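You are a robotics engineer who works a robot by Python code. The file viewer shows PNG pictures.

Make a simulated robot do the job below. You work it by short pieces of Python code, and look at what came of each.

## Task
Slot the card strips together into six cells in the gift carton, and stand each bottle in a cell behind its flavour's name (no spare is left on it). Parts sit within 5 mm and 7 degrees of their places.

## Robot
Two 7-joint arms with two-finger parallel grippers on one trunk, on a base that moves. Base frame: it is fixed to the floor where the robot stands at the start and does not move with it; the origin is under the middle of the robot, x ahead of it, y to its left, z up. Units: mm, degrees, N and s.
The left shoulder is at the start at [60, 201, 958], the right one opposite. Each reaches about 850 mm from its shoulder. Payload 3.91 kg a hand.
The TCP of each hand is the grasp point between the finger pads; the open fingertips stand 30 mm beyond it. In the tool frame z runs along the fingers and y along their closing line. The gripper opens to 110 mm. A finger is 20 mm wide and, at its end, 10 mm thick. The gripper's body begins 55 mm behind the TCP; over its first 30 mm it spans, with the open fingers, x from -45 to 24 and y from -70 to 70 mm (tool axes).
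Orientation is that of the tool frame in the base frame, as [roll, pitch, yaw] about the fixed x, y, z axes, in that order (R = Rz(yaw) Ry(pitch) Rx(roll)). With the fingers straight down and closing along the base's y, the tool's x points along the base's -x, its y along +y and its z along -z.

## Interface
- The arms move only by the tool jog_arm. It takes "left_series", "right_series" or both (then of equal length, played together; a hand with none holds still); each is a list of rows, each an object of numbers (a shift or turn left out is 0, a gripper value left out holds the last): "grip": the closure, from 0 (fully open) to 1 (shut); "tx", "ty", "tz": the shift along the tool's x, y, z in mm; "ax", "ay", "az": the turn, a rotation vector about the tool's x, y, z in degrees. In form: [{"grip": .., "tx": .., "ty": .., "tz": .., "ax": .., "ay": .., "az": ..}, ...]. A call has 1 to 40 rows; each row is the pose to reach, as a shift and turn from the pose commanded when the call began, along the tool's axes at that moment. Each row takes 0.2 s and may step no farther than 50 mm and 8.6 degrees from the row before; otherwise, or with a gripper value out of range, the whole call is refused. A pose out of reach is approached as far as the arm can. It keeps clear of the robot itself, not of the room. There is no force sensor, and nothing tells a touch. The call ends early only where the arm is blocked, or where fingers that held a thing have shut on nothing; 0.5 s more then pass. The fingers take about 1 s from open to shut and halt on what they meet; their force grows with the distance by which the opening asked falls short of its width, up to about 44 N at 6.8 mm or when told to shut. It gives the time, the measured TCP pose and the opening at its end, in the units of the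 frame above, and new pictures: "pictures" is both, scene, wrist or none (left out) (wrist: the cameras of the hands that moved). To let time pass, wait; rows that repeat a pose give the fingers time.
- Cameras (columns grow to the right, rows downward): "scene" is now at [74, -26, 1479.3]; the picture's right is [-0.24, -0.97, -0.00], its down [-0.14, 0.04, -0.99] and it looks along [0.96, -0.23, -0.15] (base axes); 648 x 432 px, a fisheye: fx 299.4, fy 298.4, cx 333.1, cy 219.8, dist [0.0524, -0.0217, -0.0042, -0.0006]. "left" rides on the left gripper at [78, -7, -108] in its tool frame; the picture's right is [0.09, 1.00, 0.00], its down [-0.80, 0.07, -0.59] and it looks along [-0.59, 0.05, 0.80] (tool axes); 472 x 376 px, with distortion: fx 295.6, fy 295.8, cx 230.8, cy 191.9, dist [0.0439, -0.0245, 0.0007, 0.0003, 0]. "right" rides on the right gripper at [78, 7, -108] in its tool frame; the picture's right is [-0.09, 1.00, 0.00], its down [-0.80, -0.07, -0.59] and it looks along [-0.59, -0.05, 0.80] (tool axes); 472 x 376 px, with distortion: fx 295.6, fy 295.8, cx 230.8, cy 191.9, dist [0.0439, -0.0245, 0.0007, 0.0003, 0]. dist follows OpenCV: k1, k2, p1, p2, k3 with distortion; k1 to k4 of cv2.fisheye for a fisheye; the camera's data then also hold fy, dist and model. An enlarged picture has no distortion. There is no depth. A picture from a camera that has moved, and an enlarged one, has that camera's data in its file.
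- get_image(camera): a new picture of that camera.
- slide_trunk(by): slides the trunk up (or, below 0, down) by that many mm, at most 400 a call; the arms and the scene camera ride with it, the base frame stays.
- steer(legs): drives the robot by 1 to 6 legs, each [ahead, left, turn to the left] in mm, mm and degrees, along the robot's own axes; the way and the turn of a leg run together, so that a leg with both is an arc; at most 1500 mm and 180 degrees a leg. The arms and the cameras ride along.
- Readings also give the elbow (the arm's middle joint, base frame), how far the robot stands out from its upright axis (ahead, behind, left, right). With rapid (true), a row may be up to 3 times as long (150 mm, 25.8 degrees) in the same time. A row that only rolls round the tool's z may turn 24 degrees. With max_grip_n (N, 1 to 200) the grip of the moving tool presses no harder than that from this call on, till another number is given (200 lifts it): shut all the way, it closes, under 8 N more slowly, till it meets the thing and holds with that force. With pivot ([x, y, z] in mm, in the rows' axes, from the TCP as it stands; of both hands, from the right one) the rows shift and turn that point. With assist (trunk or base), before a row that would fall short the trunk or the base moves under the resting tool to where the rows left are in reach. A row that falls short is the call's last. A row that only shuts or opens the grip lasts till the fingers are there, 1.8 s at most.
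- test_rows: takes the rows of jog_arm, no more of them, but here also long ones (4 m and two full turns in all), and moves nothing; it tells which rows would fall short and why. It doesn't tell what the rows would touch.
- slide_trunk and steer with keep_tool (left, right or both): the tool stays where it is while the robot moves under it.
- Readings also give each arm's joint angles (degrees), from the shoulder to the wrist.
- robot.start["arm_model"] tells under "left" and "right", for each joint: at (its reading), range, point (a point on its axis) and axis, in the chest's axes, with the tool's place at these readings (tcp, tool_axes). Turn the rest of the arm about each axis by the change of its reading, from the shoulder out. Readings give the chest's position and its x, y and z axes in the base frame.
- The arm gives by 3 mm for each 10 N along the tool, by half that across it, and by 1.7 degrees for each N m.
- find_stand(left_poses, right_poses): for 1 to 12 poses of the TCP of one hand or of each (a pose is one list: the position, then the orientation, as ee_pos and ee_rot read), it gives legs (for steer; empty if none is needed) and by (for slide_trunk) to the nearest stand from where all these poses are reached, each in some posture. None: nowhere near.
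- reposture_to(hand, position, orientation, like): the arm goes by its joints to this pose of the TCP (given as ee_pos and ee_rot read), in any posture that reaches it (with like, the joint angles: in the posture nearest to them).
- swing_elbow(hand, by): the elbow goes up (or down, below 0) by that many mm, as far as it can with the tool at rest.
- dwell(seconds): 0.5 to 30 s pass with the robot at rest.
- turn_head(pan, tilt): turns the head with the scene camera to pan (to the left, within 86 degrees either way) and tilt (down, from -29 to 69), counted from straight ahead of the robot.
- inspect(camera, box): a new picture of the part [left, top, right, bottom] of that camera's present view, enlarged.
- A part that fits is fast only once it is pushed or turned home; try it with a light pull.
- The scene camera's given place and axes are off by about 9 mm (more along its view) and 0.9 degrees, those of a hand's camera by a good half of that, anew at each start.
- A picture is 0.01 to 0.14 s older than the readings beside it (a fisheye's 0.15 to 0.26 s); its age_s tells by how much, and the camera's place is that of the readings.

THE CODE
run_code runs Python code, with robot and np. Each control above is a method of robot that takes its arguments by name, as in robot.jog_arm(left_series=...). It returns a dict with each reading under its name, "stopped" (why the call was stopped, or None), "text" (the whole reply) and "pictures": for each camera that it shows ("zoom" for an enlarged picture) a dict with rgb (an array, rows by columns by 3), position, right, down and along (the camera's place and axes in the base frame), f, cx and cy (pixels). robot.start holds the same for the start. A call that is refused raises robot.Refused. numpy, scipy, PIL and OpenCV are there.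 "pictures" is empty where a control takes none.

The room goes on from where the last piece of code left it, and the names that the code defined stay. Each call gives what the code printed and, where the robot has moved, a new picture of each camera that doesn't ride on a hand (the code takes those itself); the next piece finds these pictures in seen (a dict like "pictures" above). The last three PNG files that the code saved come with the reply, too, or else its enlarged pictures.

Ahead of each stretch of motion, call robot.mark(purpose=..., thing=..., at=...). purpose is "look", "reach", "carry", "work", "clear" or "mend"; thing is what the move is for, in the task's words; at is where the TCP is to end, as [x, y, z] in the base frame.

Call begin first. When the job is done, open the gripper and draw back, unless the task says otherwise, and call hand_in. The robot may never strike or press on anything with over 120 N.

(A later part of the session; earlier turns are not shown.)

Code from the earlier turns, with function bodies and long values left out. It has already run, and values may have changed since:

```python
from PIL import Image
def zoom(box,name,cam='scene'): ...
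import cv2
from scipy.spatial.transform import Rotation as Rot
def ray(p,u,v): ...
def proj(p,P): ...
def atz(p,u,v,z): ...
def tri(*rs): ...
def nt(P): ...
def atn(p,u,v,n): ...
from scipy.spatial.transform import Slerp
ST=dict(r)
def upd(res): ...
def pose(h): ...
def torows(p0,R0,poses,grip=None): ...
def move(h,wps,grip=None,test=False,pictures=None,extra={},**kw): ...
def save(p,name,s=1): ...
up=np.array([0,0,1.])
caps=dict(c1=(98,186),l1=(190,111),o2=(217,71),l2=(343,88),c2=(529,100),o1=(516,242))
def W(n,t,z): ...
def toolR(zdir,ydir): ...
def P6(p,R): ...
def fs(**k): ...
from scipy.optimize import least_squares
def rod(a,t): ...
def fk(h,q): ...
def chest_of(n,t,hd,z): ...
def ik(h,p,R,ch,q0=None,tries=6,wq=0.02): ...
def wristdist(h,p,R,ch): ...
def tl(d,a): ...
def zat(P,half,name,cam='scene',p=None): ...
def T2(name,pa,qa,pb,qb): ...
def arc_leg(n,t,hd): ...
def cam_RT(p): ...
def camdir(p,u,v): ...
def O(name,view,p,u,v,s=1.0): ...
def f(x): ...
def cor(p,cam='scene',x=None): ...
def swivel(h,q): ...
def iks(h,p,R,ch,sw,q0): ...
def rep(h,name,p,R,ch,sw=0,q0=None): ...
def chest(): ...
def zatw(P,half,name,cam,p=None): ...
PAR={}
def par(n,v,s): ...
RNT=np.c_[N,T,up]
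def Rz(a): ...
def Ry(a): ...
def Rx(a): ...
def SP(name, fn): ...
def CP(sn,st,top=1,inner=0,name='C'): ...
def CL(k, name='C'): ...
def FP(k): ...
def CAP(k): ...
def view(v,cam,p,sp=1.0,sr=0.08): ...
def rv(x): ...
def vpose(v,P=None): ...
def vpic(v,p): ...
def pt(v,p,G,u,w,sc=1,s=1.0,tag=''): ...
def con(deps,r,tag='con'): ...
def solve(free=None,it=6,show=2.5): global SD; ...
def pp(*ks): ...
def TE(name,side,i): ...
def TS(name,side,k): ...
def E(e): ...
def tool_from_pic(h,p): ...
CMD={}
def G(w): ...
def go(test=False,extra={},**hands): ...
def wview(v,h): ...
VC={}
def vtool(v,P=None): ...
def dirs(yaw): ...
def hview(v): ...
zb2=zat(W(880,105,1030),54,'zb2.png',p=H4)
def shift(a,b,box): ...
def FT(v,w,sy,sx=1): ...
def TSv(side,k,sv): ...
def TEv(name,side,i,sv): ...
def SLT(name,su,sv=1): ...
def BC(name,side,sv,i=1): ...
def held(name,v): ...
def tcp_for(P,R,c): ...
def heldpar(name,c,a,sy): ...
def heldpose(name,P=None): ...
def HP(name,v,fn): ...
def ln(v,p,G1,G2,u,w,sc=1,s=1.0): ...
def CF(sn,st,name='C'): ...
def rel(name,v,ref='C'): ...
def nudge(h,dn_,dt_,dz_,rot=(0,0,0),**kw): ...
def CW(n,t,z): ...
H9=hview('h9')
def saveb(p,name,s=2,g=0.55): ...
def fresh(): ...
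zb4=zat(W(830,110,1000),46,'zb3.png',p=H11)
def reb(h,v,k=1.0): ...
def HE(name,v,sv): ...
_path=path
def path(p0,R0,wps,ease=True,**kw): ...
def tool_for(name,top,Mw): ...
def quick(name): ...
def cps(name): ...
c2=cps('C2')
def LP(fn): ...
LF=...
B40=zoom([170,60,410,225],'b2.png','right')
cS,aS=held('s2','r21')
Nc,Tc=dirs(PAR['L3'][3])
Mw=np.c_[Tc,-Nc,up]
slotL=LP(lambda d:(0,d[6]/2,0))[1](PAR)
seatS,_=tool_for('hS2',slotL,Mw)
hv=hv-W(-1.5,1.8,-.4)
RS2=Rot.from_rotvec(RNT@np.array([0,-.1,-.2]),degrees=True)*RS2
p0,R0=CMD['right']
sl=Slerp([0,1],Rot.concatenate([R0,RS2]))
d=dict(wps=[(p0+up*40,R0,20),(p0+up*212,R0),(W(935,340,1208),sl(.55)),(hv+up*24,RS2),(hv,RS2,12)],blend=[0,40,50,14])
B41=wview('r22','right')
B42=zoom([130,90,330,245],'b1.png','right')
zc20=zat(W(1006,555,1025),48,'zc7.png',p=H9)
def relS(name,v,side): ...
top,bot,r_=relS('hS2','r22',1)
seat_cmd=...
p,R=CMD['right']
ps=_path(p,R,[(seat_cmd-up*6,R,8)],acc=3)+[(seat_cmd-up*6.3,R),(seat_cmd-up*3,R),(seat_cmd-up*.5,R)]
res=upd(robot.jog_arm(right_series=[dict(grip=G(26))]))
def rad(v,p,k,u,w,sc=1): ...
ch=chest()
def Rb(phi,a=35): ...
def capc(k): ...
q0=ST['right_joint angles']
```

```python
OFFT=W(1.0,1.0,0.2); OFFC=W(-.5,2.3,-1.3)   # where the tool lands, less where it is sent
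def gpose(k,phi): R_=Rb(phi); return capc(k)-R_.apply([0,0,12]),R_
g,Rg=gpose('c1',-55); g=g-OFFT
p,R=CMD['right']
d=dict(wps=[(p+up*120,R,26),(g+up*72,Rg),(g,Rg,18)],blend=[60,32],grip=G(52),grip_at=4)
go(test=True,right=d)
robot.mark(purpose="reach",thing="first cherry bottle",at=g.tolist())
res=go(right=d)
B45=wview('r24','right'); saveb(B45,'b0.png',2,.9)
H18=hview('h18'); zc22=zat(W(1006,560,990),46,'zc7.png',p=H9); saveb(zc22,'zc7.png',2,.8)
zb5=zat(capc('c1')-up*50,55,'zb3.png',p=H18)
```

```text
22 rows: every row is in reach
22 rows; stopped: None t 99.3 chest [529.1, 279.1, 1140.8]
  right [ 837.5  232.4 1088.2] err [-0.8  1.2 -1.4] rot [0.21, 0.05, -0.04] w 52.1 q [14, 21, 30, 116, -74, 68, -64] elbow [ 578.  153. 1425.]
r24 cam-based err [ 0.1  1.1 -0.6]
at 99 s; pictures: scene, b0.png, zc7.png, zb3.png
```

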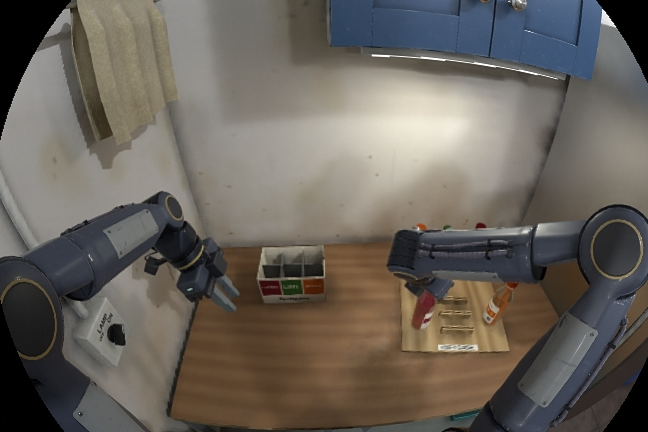

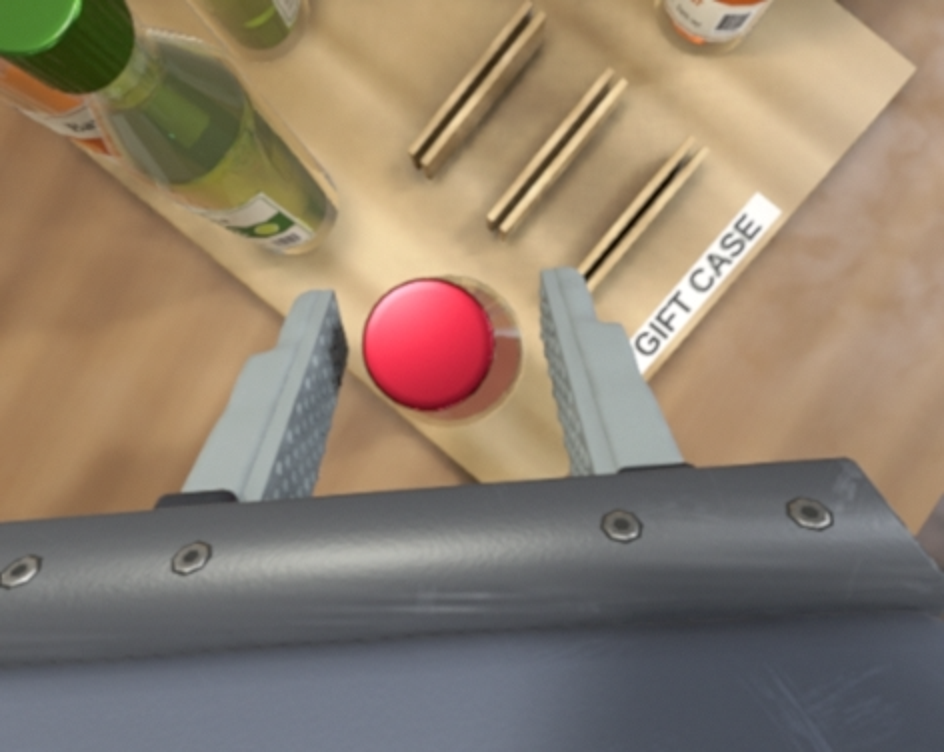

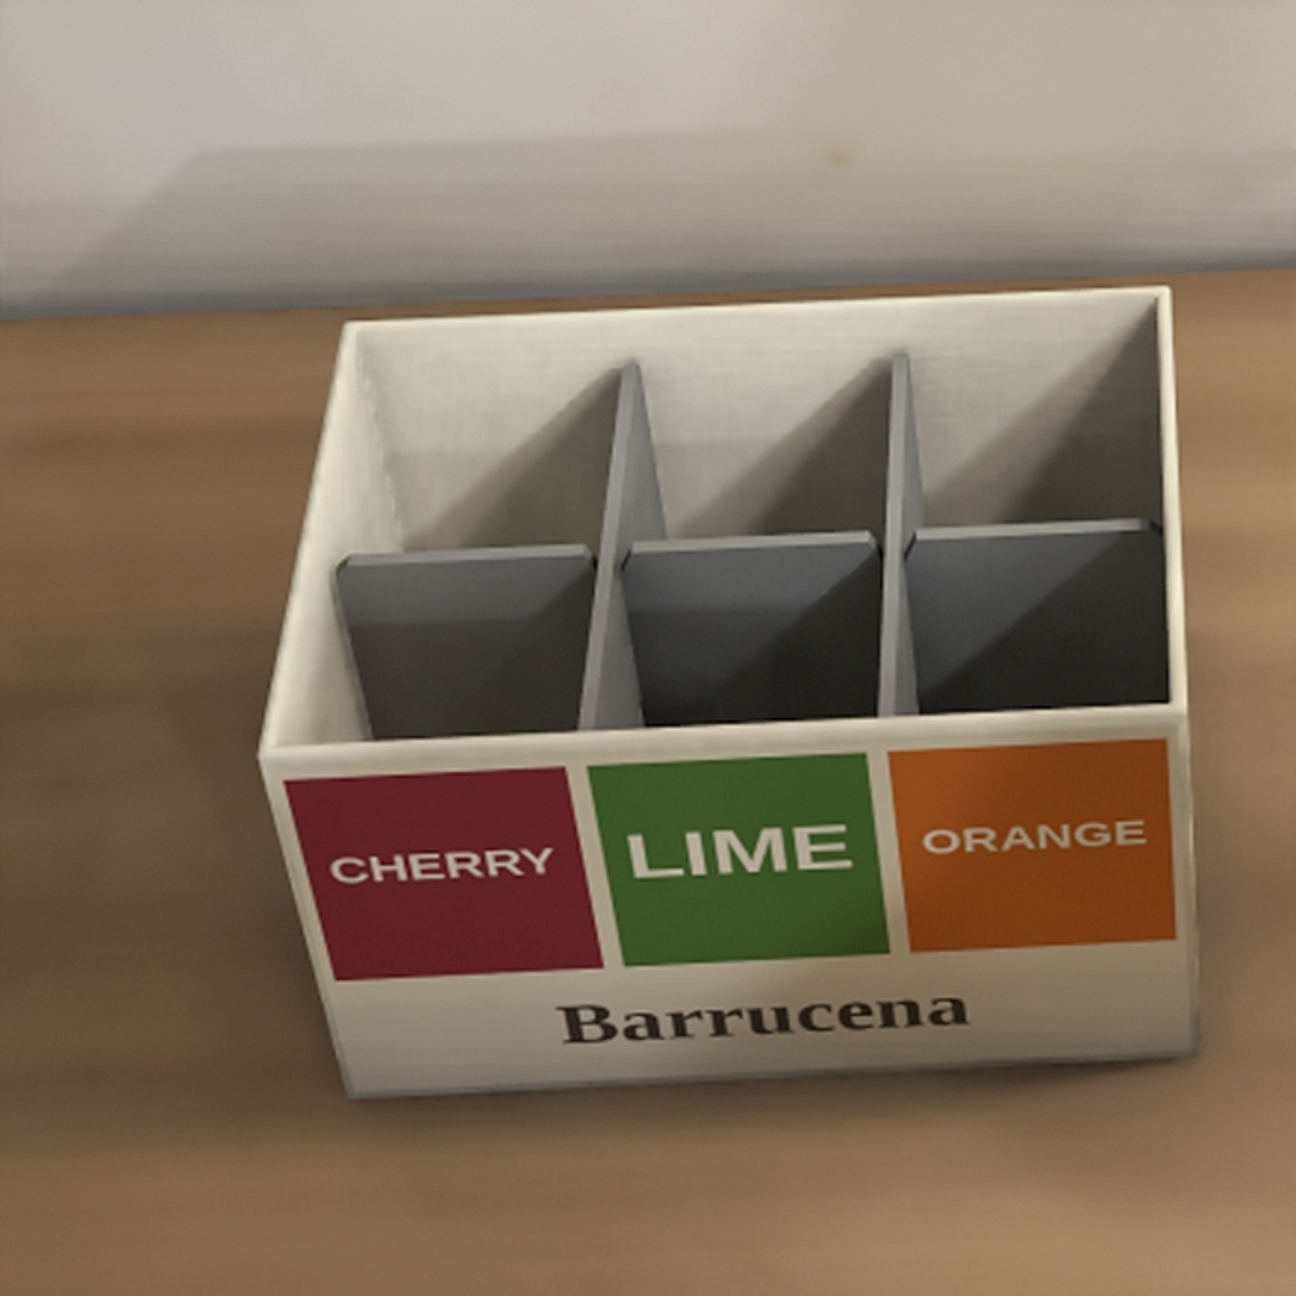

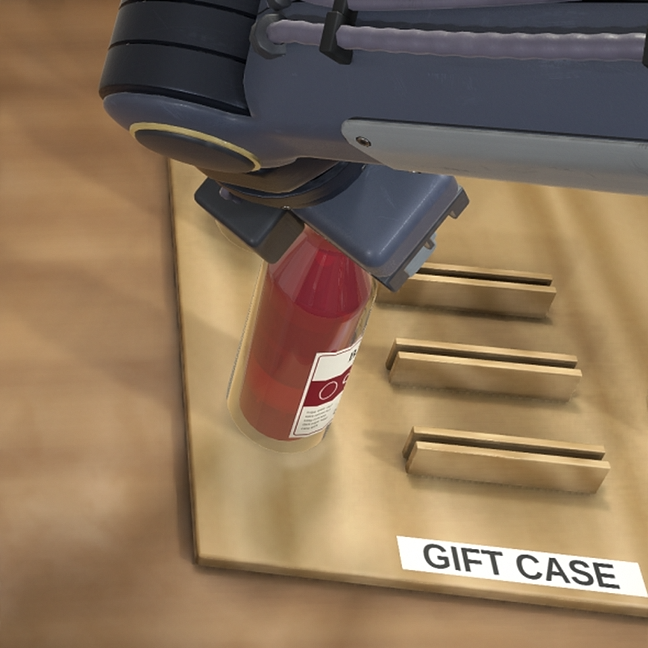

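```python
par('C3',PAR['C2'],[5,5,5,2]); con(['C3','C2'],lambda P:(P['C3']-P['C2'])/[1.5,1.5,.05,.5]); c3=cps('C3')
for k,q in dict(FL=(258,755),FR=(1187,714),BR=(1171,286),BL=(345,323),iFR=(1170,703),iBR=(1158,296),la=(284,780),lb=(565,767),lc=(603,967),ld=(335,981),le=(887,751),lf=(1167,739),lg=(1176,939),lh=(911,953)).items(): pt('h18',zc22,c3[k],*q,2,2)
for k,q in dict(g1=(397,535),g2=(637,562),g3=(647,597),g4=(402,569)).items(): pt('h18',zb5,FP(k),*q,1,1.2)
par('L4',PAR['L3'],[1.5,1.5,.3,.5,.3])
for k,q in dict(eL=(349,555),eR=(1148,519),m1=(585,544),m2=(633,542),m3=(868,531),m4=(916,529)).items(): pt('h18',zc22,SP('L4',LF[k]),*q,2,2)
pt('r24',B45,CAP('c1'),427,343,2,1.5);pt('r24',B45,FP('g2'),758,191,2,1.5);pt('r24',B45,FP('g3'),782,210,2,1.5);pt('r24',B45,FP('trNR'),916,68,2,2)
solve(); pp('C2','C3','L4','c1','cal_right')
def capin(v,k):
    t_,R_=vtool(v); c=R_.T@(capc(k)-t_); u_=R_.T@up; print('cap in tool',c,'tilt %.2f %.2f'%(np.degrees(np.arctan2(u_[0],-u_[2])),np.degrees(u_[1])),'tool-cmd',nt(t_-VC[v][0])); return c,u_
cB,uB=capin('r24','c1')
def grab(dy=0):
    p,R=CMD['right']; q=p+R.apply([0,dy,0])
    rows=[dict(grip=1.0)] if abs(dy)<.8 else [dict(ty=float(dy),grip=G(44)),dict(ty=float(dy),grip=1.0)]
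    res=upd(robot.jog_arm(right_series=rows)); print(res['stopped'],res['right_width'],nt(pose('right')[0]))
    if len(rows)>1: CMD['right']=(q,R)
    return res
if abs(cB[1])<4:
    grab(cB[1]); B46=wview('r25','right'); saveb(B46,'b0.png',2,.9); B47=zoom([160,120,290,230],'b1.png','right'); saveb(B47,'b1.png',2,.9)
```

```text
cost 254.8 for 577 obs []
C2 [1007.62, 561.97, 1008.4, -0.14] +- [0.41, 0.4, 0.31, 0.09]
C3 [1007.1, 561.12, 1008.4, 0.09] +- [0.67, 0.6, 0.31, 0.13]
L4 [1007.25, 560.62, 997.92, 0.06, 0.04] +- [0.76, 0.61, 0.29, 0.25, 0.3]
c1 [843.37, 226.69] +- [0.44, 0.36]
cal_right [-0.1, 0.17, 0.82, 4.72, 0.01, 0.08] +- [0.06, 0.06, 0.06, 0.18, 0.25, 0.38]
cap in tool [ 1.7 -1.6 11.7] tilt 34.86 -0.13 tool-cmd [-0.9  1.1 -1. ]
None 24.6 [ 840.   232.1 1087.6]
r25 cam-based err [-0.   1.1 -0.6]
at 100 s; pictures: scene, b0.png, b1.png
```

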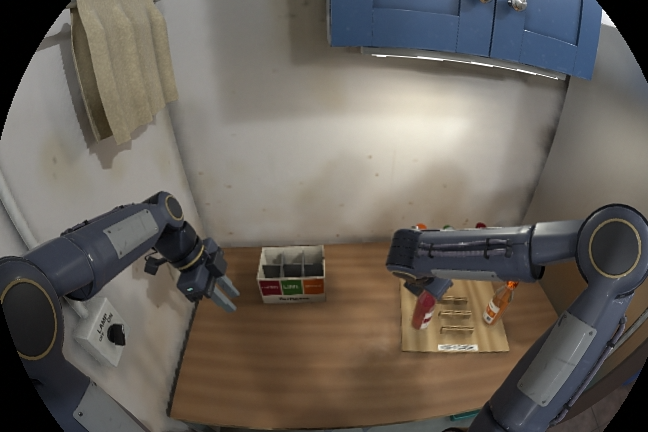

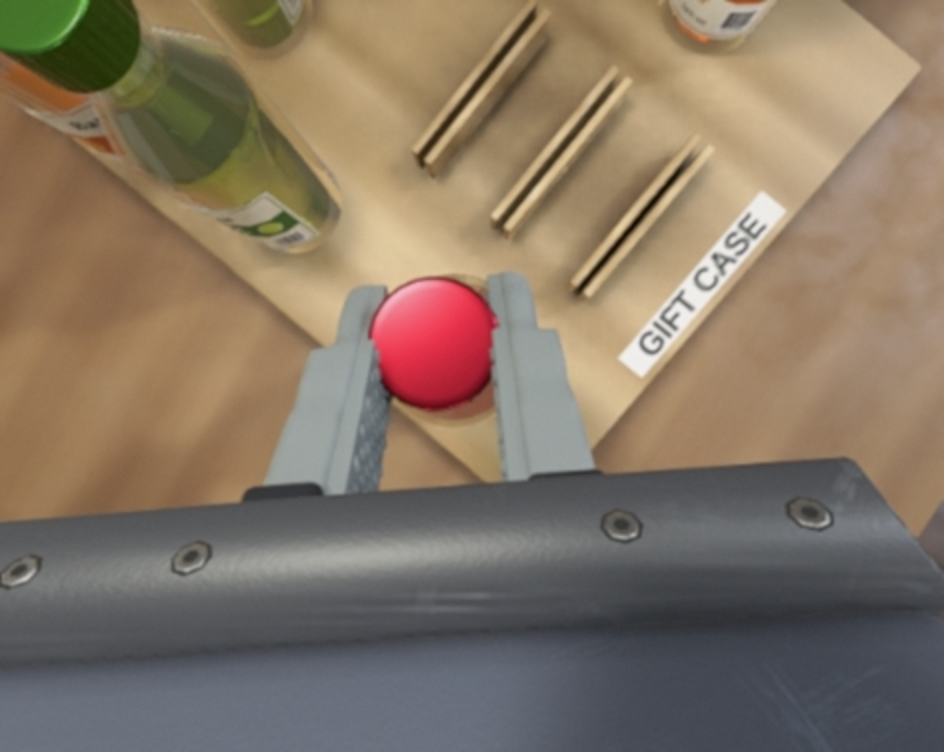

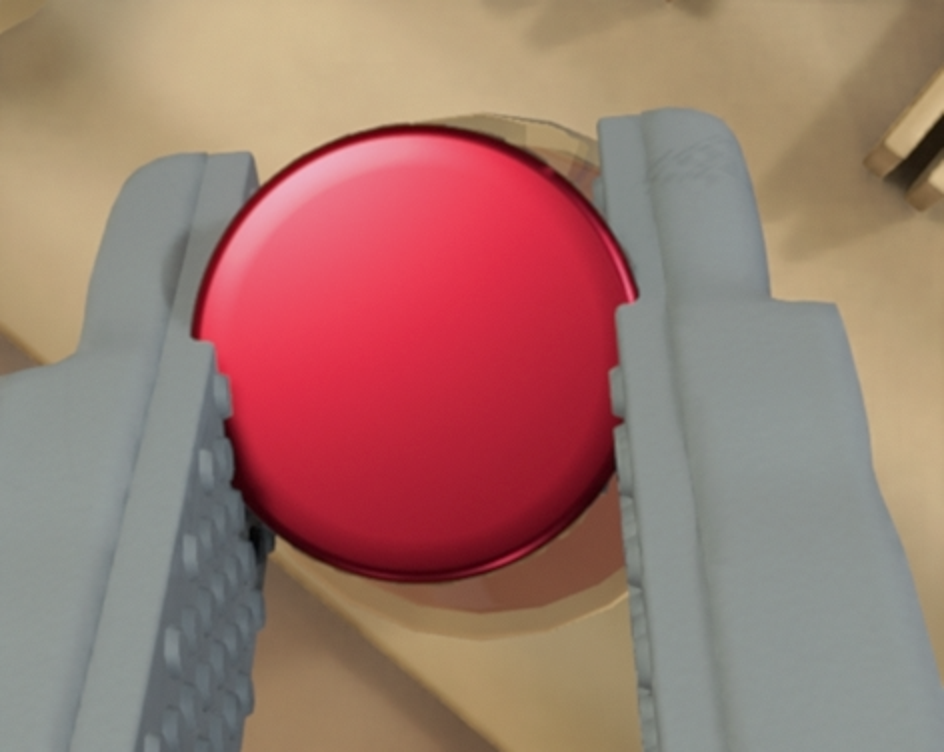

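```python
HB=PAR['capz'][0]-10-(PAR['s2'][2]-PAR['sd'][2]); print(HB)
CN='C3';LN='L4'
def cell(i,j,z):
    cc=(PAR[CN][:2]+PAR[LN][:2])/2; n_,t_=dirs(PAR[CN][3]); return W(*cc,z)+n_*i*29.7+t_*j*58.9
zfloor=PAR['L4'][2]-PAR['sd'][2]; zrim=PAR['C3'][2]
def carry(k,i,j,cB,via=None,name='',test=False,zc=24,a=35,phi=0):
    c=np.array([cB[0],0,cB[2]]); R1=Rb(phi,a); p0,R0=CMD['right']; sl=Slerp([0,1],Rot.concatenate([R0,R1]))
    hv=cell(i,j,zrim+8+HB)-R1.apply(c)-OFFC; seat=cell(i,j,zfloor+HB)-R1.apply(c); top=hv+up*(zc-8)
    via=via or [nt(p0+(top-p0)*.42)[:2]]
    wp=[(p0+up*40,R0,22)]+[(W(*v_[:2],v_[2] if len(v_)>2 else top[2]+3),sl((m+1)/(len(via)+1.2))) for m,v_ in enumerate(via)]+[(top,R1,36),(hv,R1,10)]
    d=dict(wps=wp,blend=[20]+[45]*len(via)+[8],acc=9,v=40)
    go(test=True,right=d)
    if test: return d
    robot.mark(purpose="carry",thing=name,at=seat.tolist())
    return go(right=d)
res=carry('c1',1,1,cB,name='first cherry bottle')
B48=wview('r26','right'); saveb(B48,'b0.png',2,.8); B49=zoom([160,120,290,230],'b1.png','right'); saveb(B49,'b1.png',2,.8)
H19=hview('h19'); zc23=zat(W(1015,575,1045),54,'zc7.png',p=H9); saveb(zc23,'zc7.png',2,.8)
```

```text
170.45453464050502
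20 rows: every row is in reach
20 rows; stopped: None t 105.4 chest [531.3, 280.1, 1141.7]
  right [1029.7  619.2 1196.3] err [ 0.5  1.7 -0.4] rot [-0.08, 0.2, -0.06] w 24.6 q [-25, 66, 40, 37, -78, 78, -127] elbow [ 722.  373. 1316.]
r26 cam-based err [-0.6  2.6 -1. ]
at 105 s; pictures: scene, b0.png, b1.png, zc7.png
```

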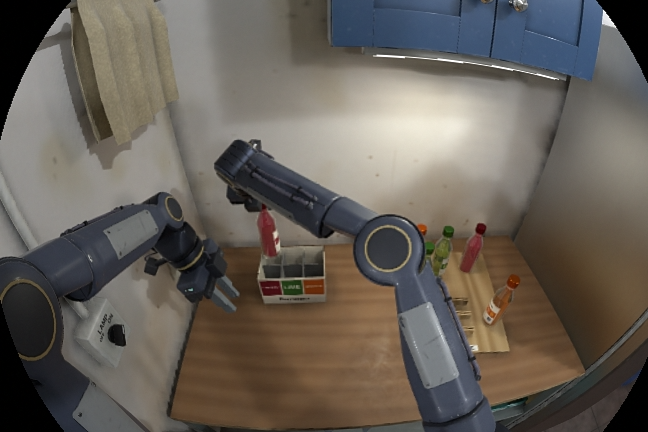

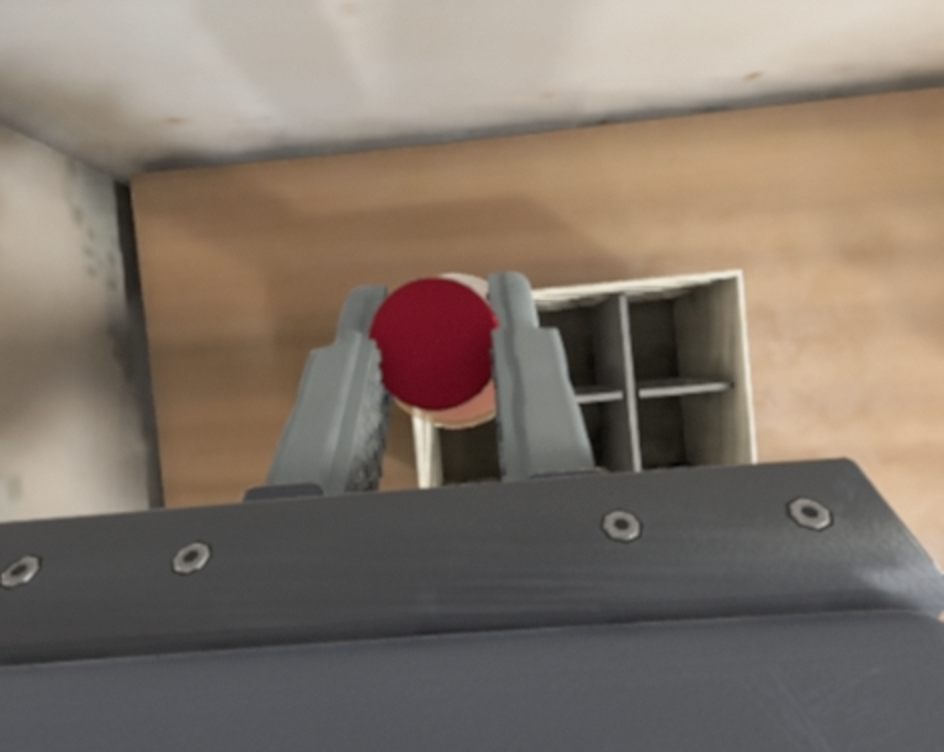

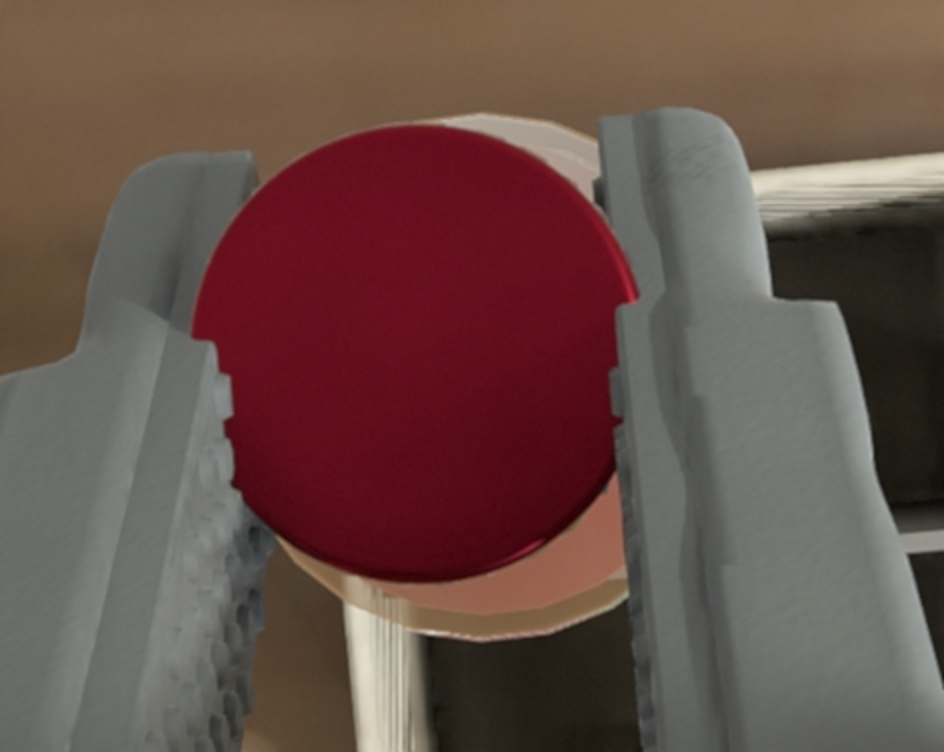

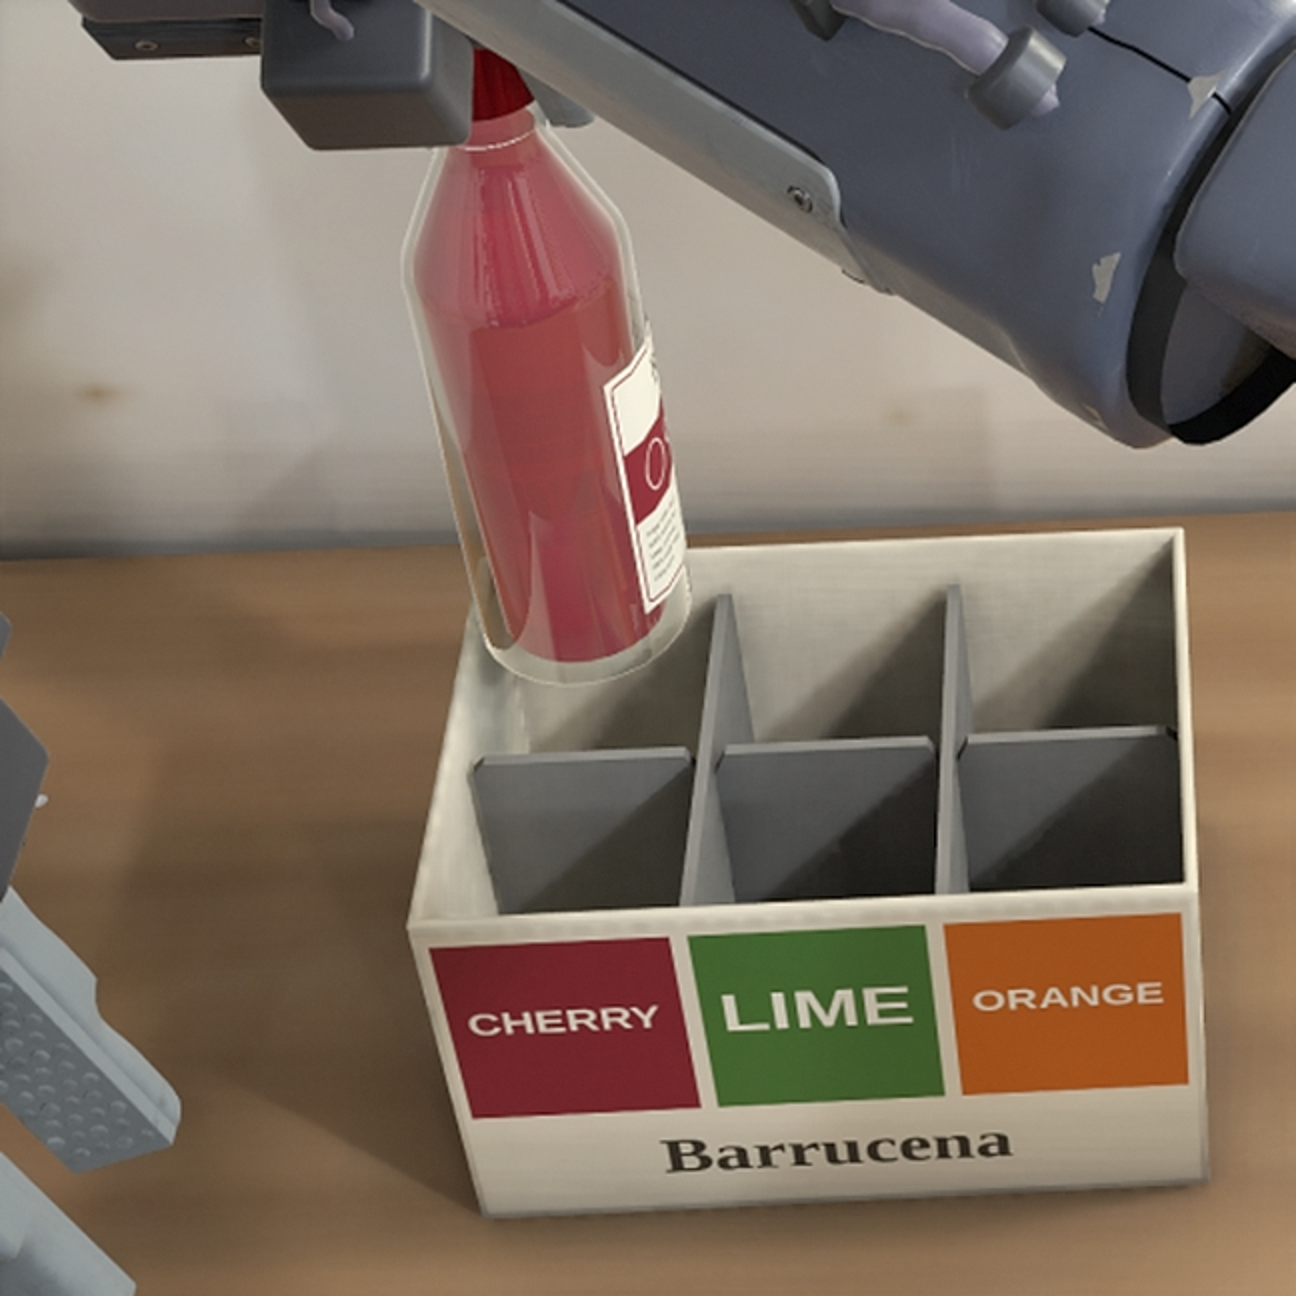

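```python
for k,q in dict(FL=(406,927),FR=(1197,892),BR=(1184,527),iFR=(1183,882),iBR=(1173,536),la=(429,948),lb=(668,937),lc=(701,1107),ld=(472,1118),le=(943,925),lf=(1181,913),lg=(1190,1083),lh=(963,1095)).items(): pt('h19',zc23,c3[k],*q,2,2)
for k,q in dict(eL=(483,756),eR=(1165,725),m1=(685,746),m2=(727,745),m3=(926,736),m4=(967,734)).items(): pt('h19',zc23,SP('L4',LF[k]),*q,2,2)
pt('r26',B48,c3['BR'],743,270,2,1.5);pt('r26',B48,SP('L4',LF['eR']),726,382,2,1.5);pt('r26',B48,SP('L4',LF['m4']),639,390,2,1.5);ln('r26',B48,c3['BR'],c3['FR'],758,460,2,1.5)
ln('r26',B49,c3['BL'],c3['FL'],354,748,2,2);ln('r26',B49,c3['BL'],c3['BR'],940,152,2,2);ln('r26',B49,SP('L4',LF['m2']),SP('L4',LF['m3']),940,531,2,2)
solve(); pp('C3','L4')
def circ(p,c,r,sc): a=np.linspace(0,2*np.pi,48); return (proj(p,c+r*np.c_[np.cos(a),np.sin(a),0*a])+.5)*sc-.5
def overlay(v,p,cs,name,sc=2,crop=None,g=.8):
    im=cv2.resize((255*(p['rgb']/255.)**g).astype(np.uint8),None,fx=sc,fy=sc,interpolation=cv2.INTER_CUBIC); q=vpic(v,p)
    for c,r,col in cs:
        for x,y in circ(q,c,r,sc): cv2.circle(im,(int(round(x)),int(round(y))),1,col,-1)
    for k in('FL','FR','BR','BL'):
        x,y=(proj(q,cps(CN)[k][1](PAR))[0]+.5)*sc-.5; cv2.circle(im,(int(round(x)),int(round(y))),2,(0,0,255),-1)
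    if crop: im=im[crop[1]:crop[3],crop[0]:crop[2]]
    Image.fromarray(im).save(name)
t_,R_=vtool('r26'); c=np.array([cB[0],0,cB[2]]); u_=np.array([uB[0],0,uB[2]]); top=t_+R_@c; bot=top-HB*(R_@u_)
print('cap',nt(top-cell(1,1,zrim+HB)),'foot',nt(bot-cell(1,1,zrim)),'tool-cmd',nt(t_-CMD['right'][0]))
overlay('h19',zc23,[(bot+up*2,25,(0,0,255)),(bot+(R_@u_)*115,25,(0,160,0))],'ov.png',3,(500,200,1300,1250))
```

```text
cost 266.4 for 603 obs []
C3 [1007.28, 561.33, 1008.4, 0.08] +- [0.53, 0.49, 0.28, 0.1]
L4 [1007.32, 560.83, 997.96, 0.13, 0.03] +- [0.56, 0.5, 0.26, 0.2, 0.3]
cap [-0.1 -0.9  8.1] foot [-0.6 -1.2  8.1] tool-cmd [-0.4  1.7 -1.1]
at 105 s; pictures: ov.png
```

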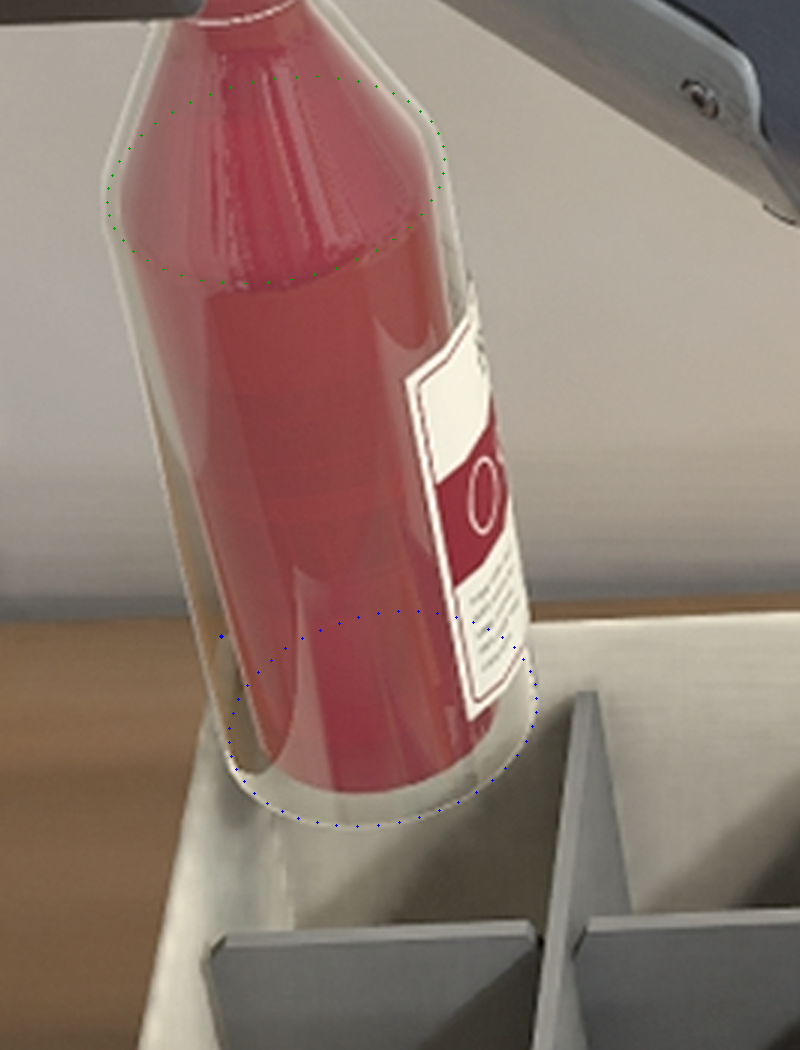

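```python
def setdown(dn_,dt_,h=8.1):
    p,R=CMD['right']; dz=-(h+zrim-zfloor+0.6)
    res=go(right=dict(wps=[(p+W(dn_,dt_,-5),R,5),(p+W(dn_,dt_,-26),R,8),(p+W(dn_,dt_,dz),R,18)],acc=4,blend=2))
    err=pose('right')[0][2]-(p[2]+dz); return (not res['stopped']) and err<2.5
def release_and_reach(name,k,phi,nxt,via=None):
    p,R=CMD['right']
    robot.mark(purpose="clear",thing=name,at=(p+up*70).tolist())
    res=upd(robot.jog_arm(right_series=[dict(grip=G(46))])); print(res['stopped'],res['right_width'])
    g,Rg=gpose(k,phi); g=g-OFFT
    d=dict(wps=[(p+up*72,R,22),(g+up*66,Rg),(g,Rg,18)],blend=[26,26])
    go(test=True,right=d)
    robot.mark(purpose="reach",thing=nxt,at=g.tolist())
    return go(right=d)
OFFT=W(0,1,-.5); OFFC=W(-.6,1.6,-1.2)
ok=setdown(.4,.9); print(ok)
if ok:
    res=release_and_reach('first cherry bottle','l1',-30,'first lime bottle')
    B50=wview('r27','right'); saveb(B50,'b0.png',2,.9)
H20=hview('h20'); zc24=zat(W(1010,562,1015),50,'zc7.png',p=H9); saveb(zc24,'zc7.png',1.5,.8)
```

```text
13 rows; stopped: None t 108.0 chest [531.3, 280.1, 1141.6]
  right [1028.2  620.5 1083.3] err [-1.4  2.1  0.1] rot [-0.08, 0.2, -0.06] w 24.6 q [-19, 70, 37, 51, -82, 67, -114] elbow [ 746.  355. 1288.]
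True
None 45.4
20 rows: every row is in reach
20 rows; stopped: None t 113.7 chest [529.0, 279.9, 1140.5]
  right [ 954.9  207.5 1090.2] err [-0.5  1.6 -0.1] rot [0.12, 0.05, 0.36] w 45.4 q [25, 29, 33, 100, -79, 52, -98] elbow [ 610.  123. 1397.]
r27 cam-based err [0.9 2.  0.6]
at 114 s; pictures: scene, b0.png, zc7.png
```

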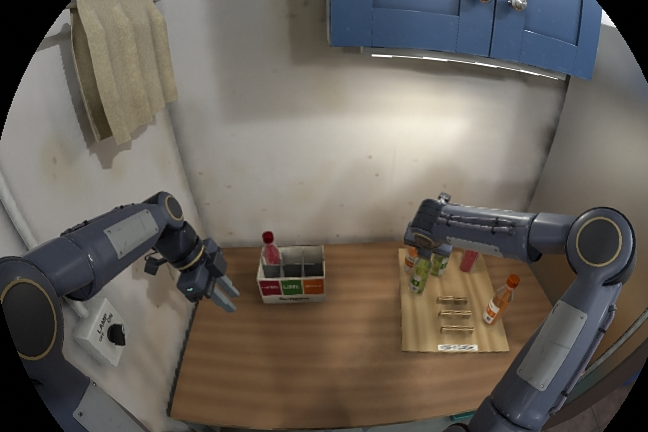

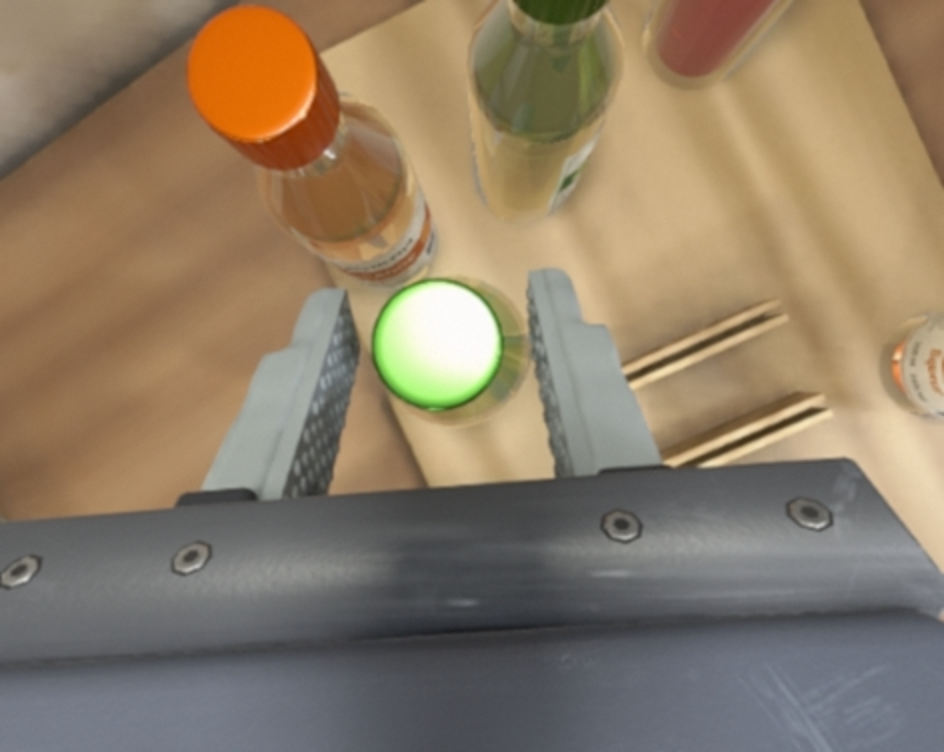

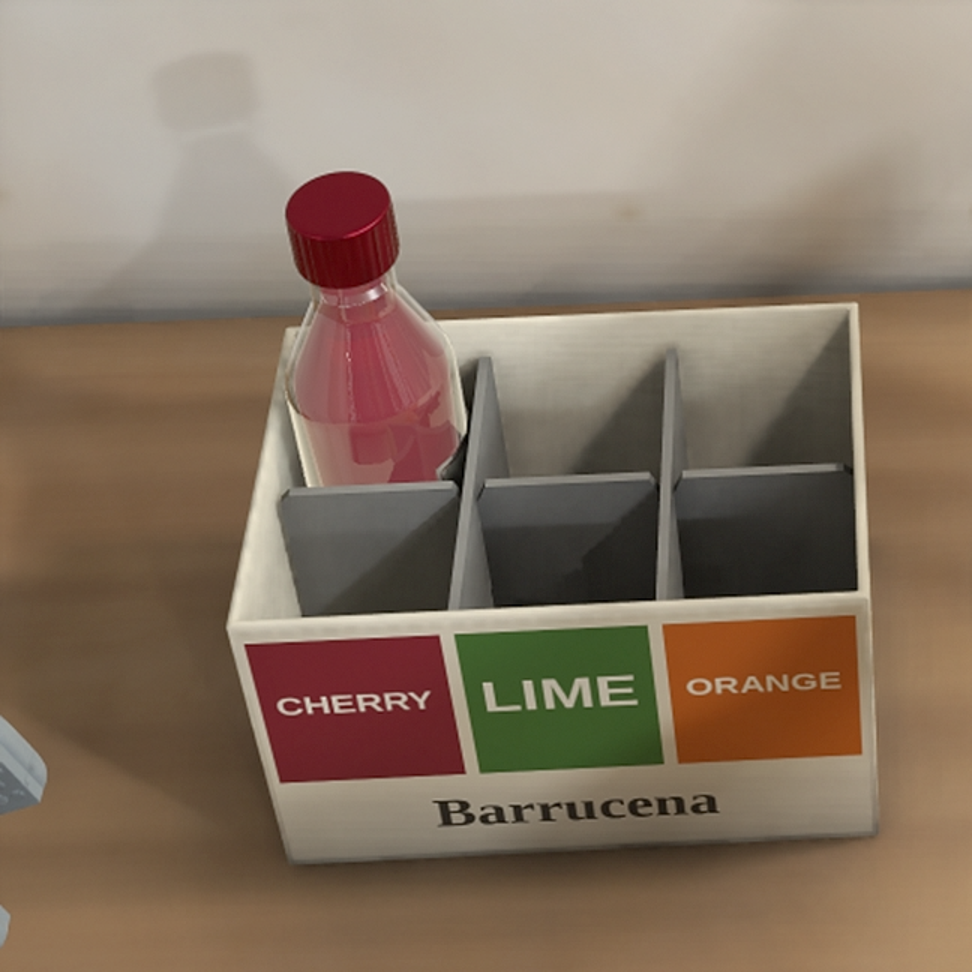

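```python
pt('r27',B50,CAP('l1'),437,344,2,1.5);pt('r27',B50,CAP('o2'),252,72,2,1.5)
solve(free=['v_r27','l1','o2']); cB,uB=capin('r27','l1')
print('c1 placed',nt(atz(cor(zc24,x=PAR['cal_scene']),339/1.5,204/1.5,zfloor+HB+10)-cell(1,1,0))[:2],nt(atz(cor(zc24,x=PAR['cal_scene']),858/1.5,303/1.5,zrim)-c3['BR'][1](PAR)))
res=grab(cB[1]); assert 22<res['right_width']<28
p0=nt(CMD['right'][0])
res=carry('l1',1,0,cB,via=[(p0[0]+28,360)],name='first lime bottle')
def hoverpics(rv_,hv_,i,j):
    global Bh,Zh
    Bh=wview(rv_,'right'); saveb(Bh,'b0.png',2,.8)
    hview(hv_); Zh=zat(W(1010,562,1030),50,'zc7.png',p=H9); saveb(Zh,'zc7.png',1.5,.8)
hoverpics('r28','h21',1,0)
```

```text
cost 8.2 for 15 obs []
cap in tool [ 0.6  0.4 12.6] tilt 34.88 -0.16 tool-cmd [-0.6  1.7 -0.3]
c1 placed [ 0.8 -0.4] [-0.5 -0.2  0. ]
None 24.6 [ 954.9  207.4 1090.7]
18 rows: every row is in reach
18 rows; stopped: None t 119.7 chest [531.5, 278.6, 1140.2]
  right [1029.1  562.8 1197. ] err [-0.8  3.3 -1.1] rot [0.08, 0.0, 0.06] w 24.6 q [-17, 58, 40, 51, -75, 74, -125] elbow [ 720.  316. 1338.]
r28 cam-based err [-1.3  3.5 -0.7]
at 120 s; pictures: scene, b0.png, zc7.png
```

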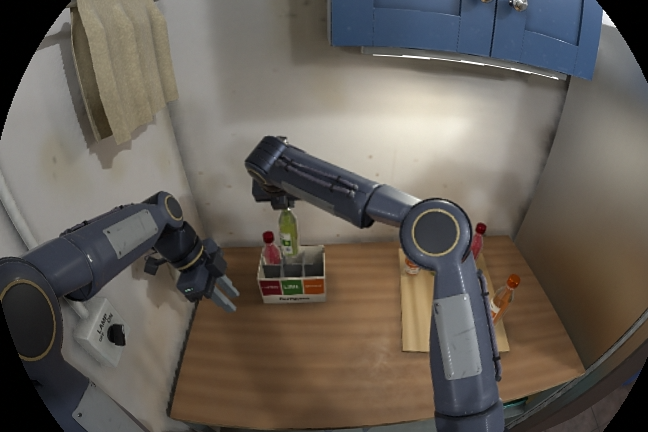

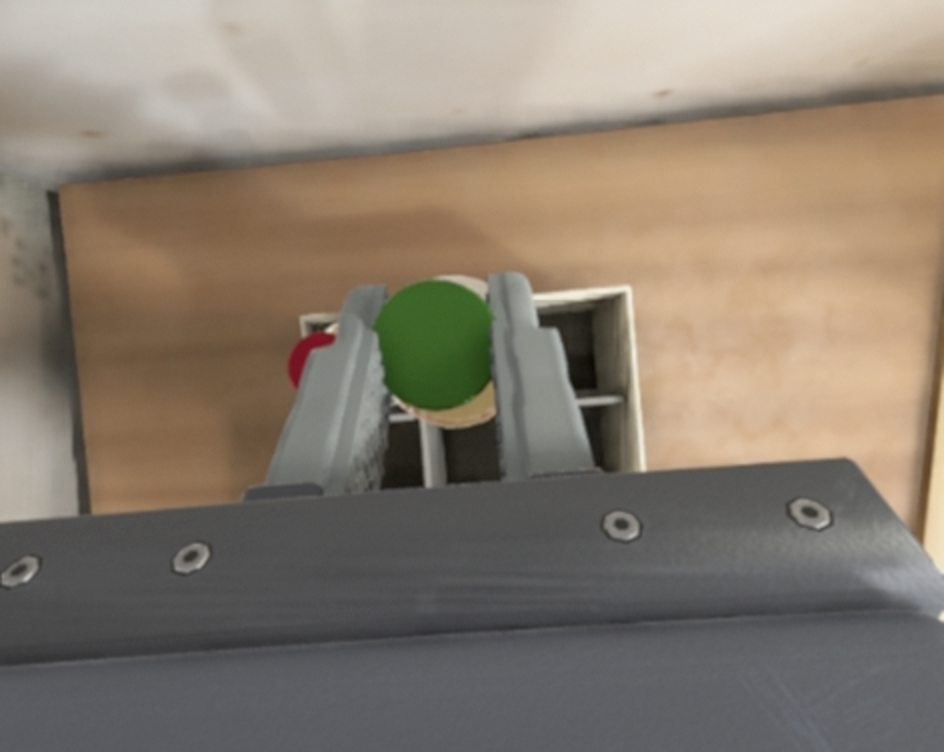

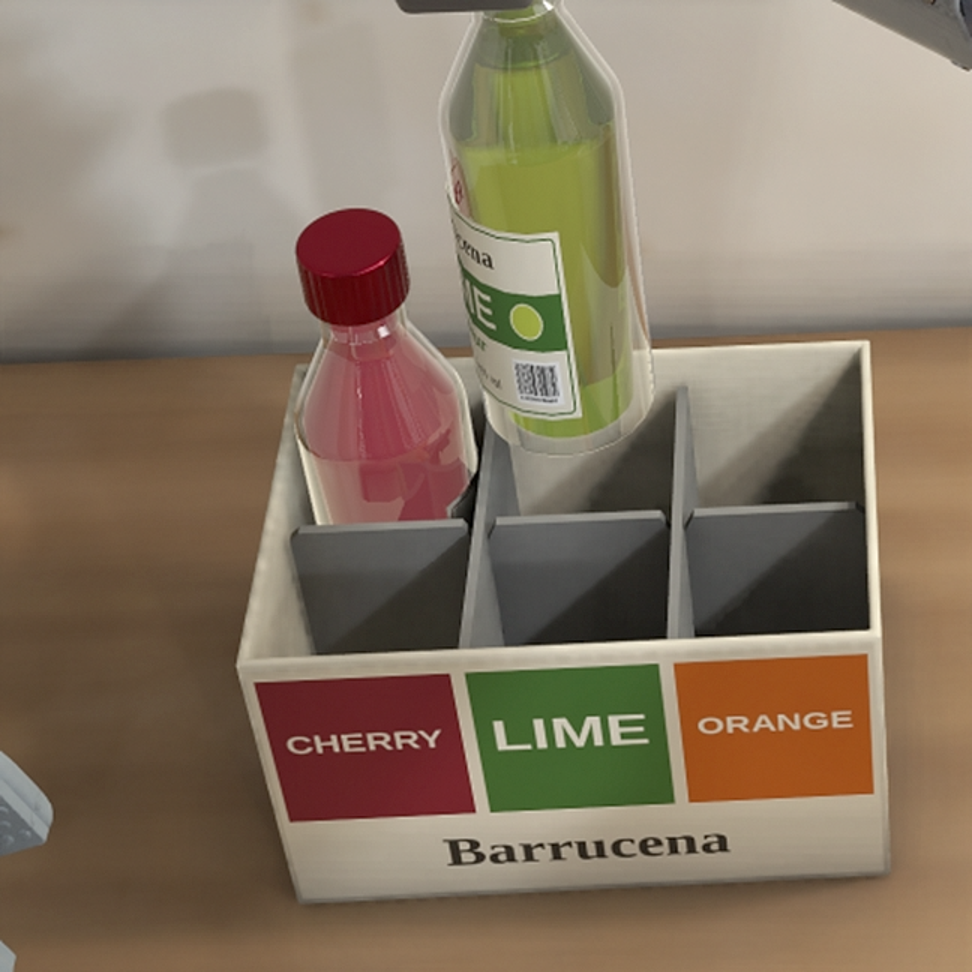

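```python
def hoverfit(rv_,hv_,i,j,wp,hp,sil):
    for k,q in wp.items(): pt(rv_,Bh,c3[k],*q,2,1.5)
    for k,q in hp.items(): pt(hv_,Zh,c3[k],*q,1.5,1.5)
    solve(free=['v_'+rv_,'v_'+hv_])
    t_,R_=vtool(rv_); c=np.array([cB[0],0,cB[2]]); u_=R_@np.array([uB[0],0,uB[2]]); top=t_+R_@c; bot=top-HB*u_
    e1=nt(top-cell(i,j,zrim+HB)); e2=nt(bot-cell(i,j,zrim))
    q=vpic(hv_,Zh); P=np.array([nt(atz(q,(u+.5)/1.5-.5,(w+.5)/1.5-.5,bot[2]+2)-cell(i,j,0))[:2] for u,w in sil])
    s=least_squares(lambda x:np.linalg.norm(P-x,axis=1)-25,[0,0])
    print('cap',e1,'foot',e2,'foot by head',s.x,s.fun,'tool-cmd',nt(t_-CMD['right'][0]))
    e=(e1[:2]+e2[:2]+s.x)/3
    return e,e2[2],max(abs(e1[:2]-e).max(),abs(s.x-e).max())
e,h_,sp_=hoverfit('r28','h21',1,0,dict(BR=(632,285),BL=(299,315)),dict(FL=(236,666),FR=(880,639),BR=(870,341),la=(254,683),lf=(867,654),lg=(874,793),ld=(289,821)),[(653,392),(640,425),(605,449),(560,457),(515,447),(491,426)])
if abs(e).max()<3 and sp_<1.3 and setdown(-e[0],-e[1],h_):
    res=release_and_reach('first lime bottle','o2',-25,'first orange bottle')
    Bg=wview('r29','right'); saveb(Bg,'b0.png',2,.9)
    zc24=zat(W(1010,562,1015),50,'zc7.png',p=H9); saveb(zc24,'zc7.png',1.5,.8)
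```

```text
cost 4.1 for 9 obs []
cap [-0.   1.   8.1] foot [0.3 1.4 8.1] foot by head [0.3 1.7] [ 0.1  0.1  0.1 -0.2 -0.1  0.3] tool-cmd [-0.6  2.6 -1.1]
13 rows; stopped: None t 122.5 chest [531.3, 278.7, 1140.5]
  right [1030.2  560.8 1084.4] err [ 0.5  2.6 -0.1] rot [0.08, -0.1, 0.06] w 24.6 q [-12, 62, 36, 64, -81, 62, -112] elbow [ 738.  301. 1310.]
None 45.4
19 rows: every row is in reach
19 rows; stopped: None t 128.3 chest [530.4, 279.7, 1141.8]
  right [1027.4  207.4 1088.2] err [-0.4  2.5 -2.1] rot [-0.26, 0.23, 0.07] w 45.4 q [23, 39, 34, 83, -78, 53, -112] elbow [ 659.  123. 1359.]
r29 cam-based err [0.7 3.1 0.4]
at 128 s; pictures: scene, b0.png, zc7.png
```

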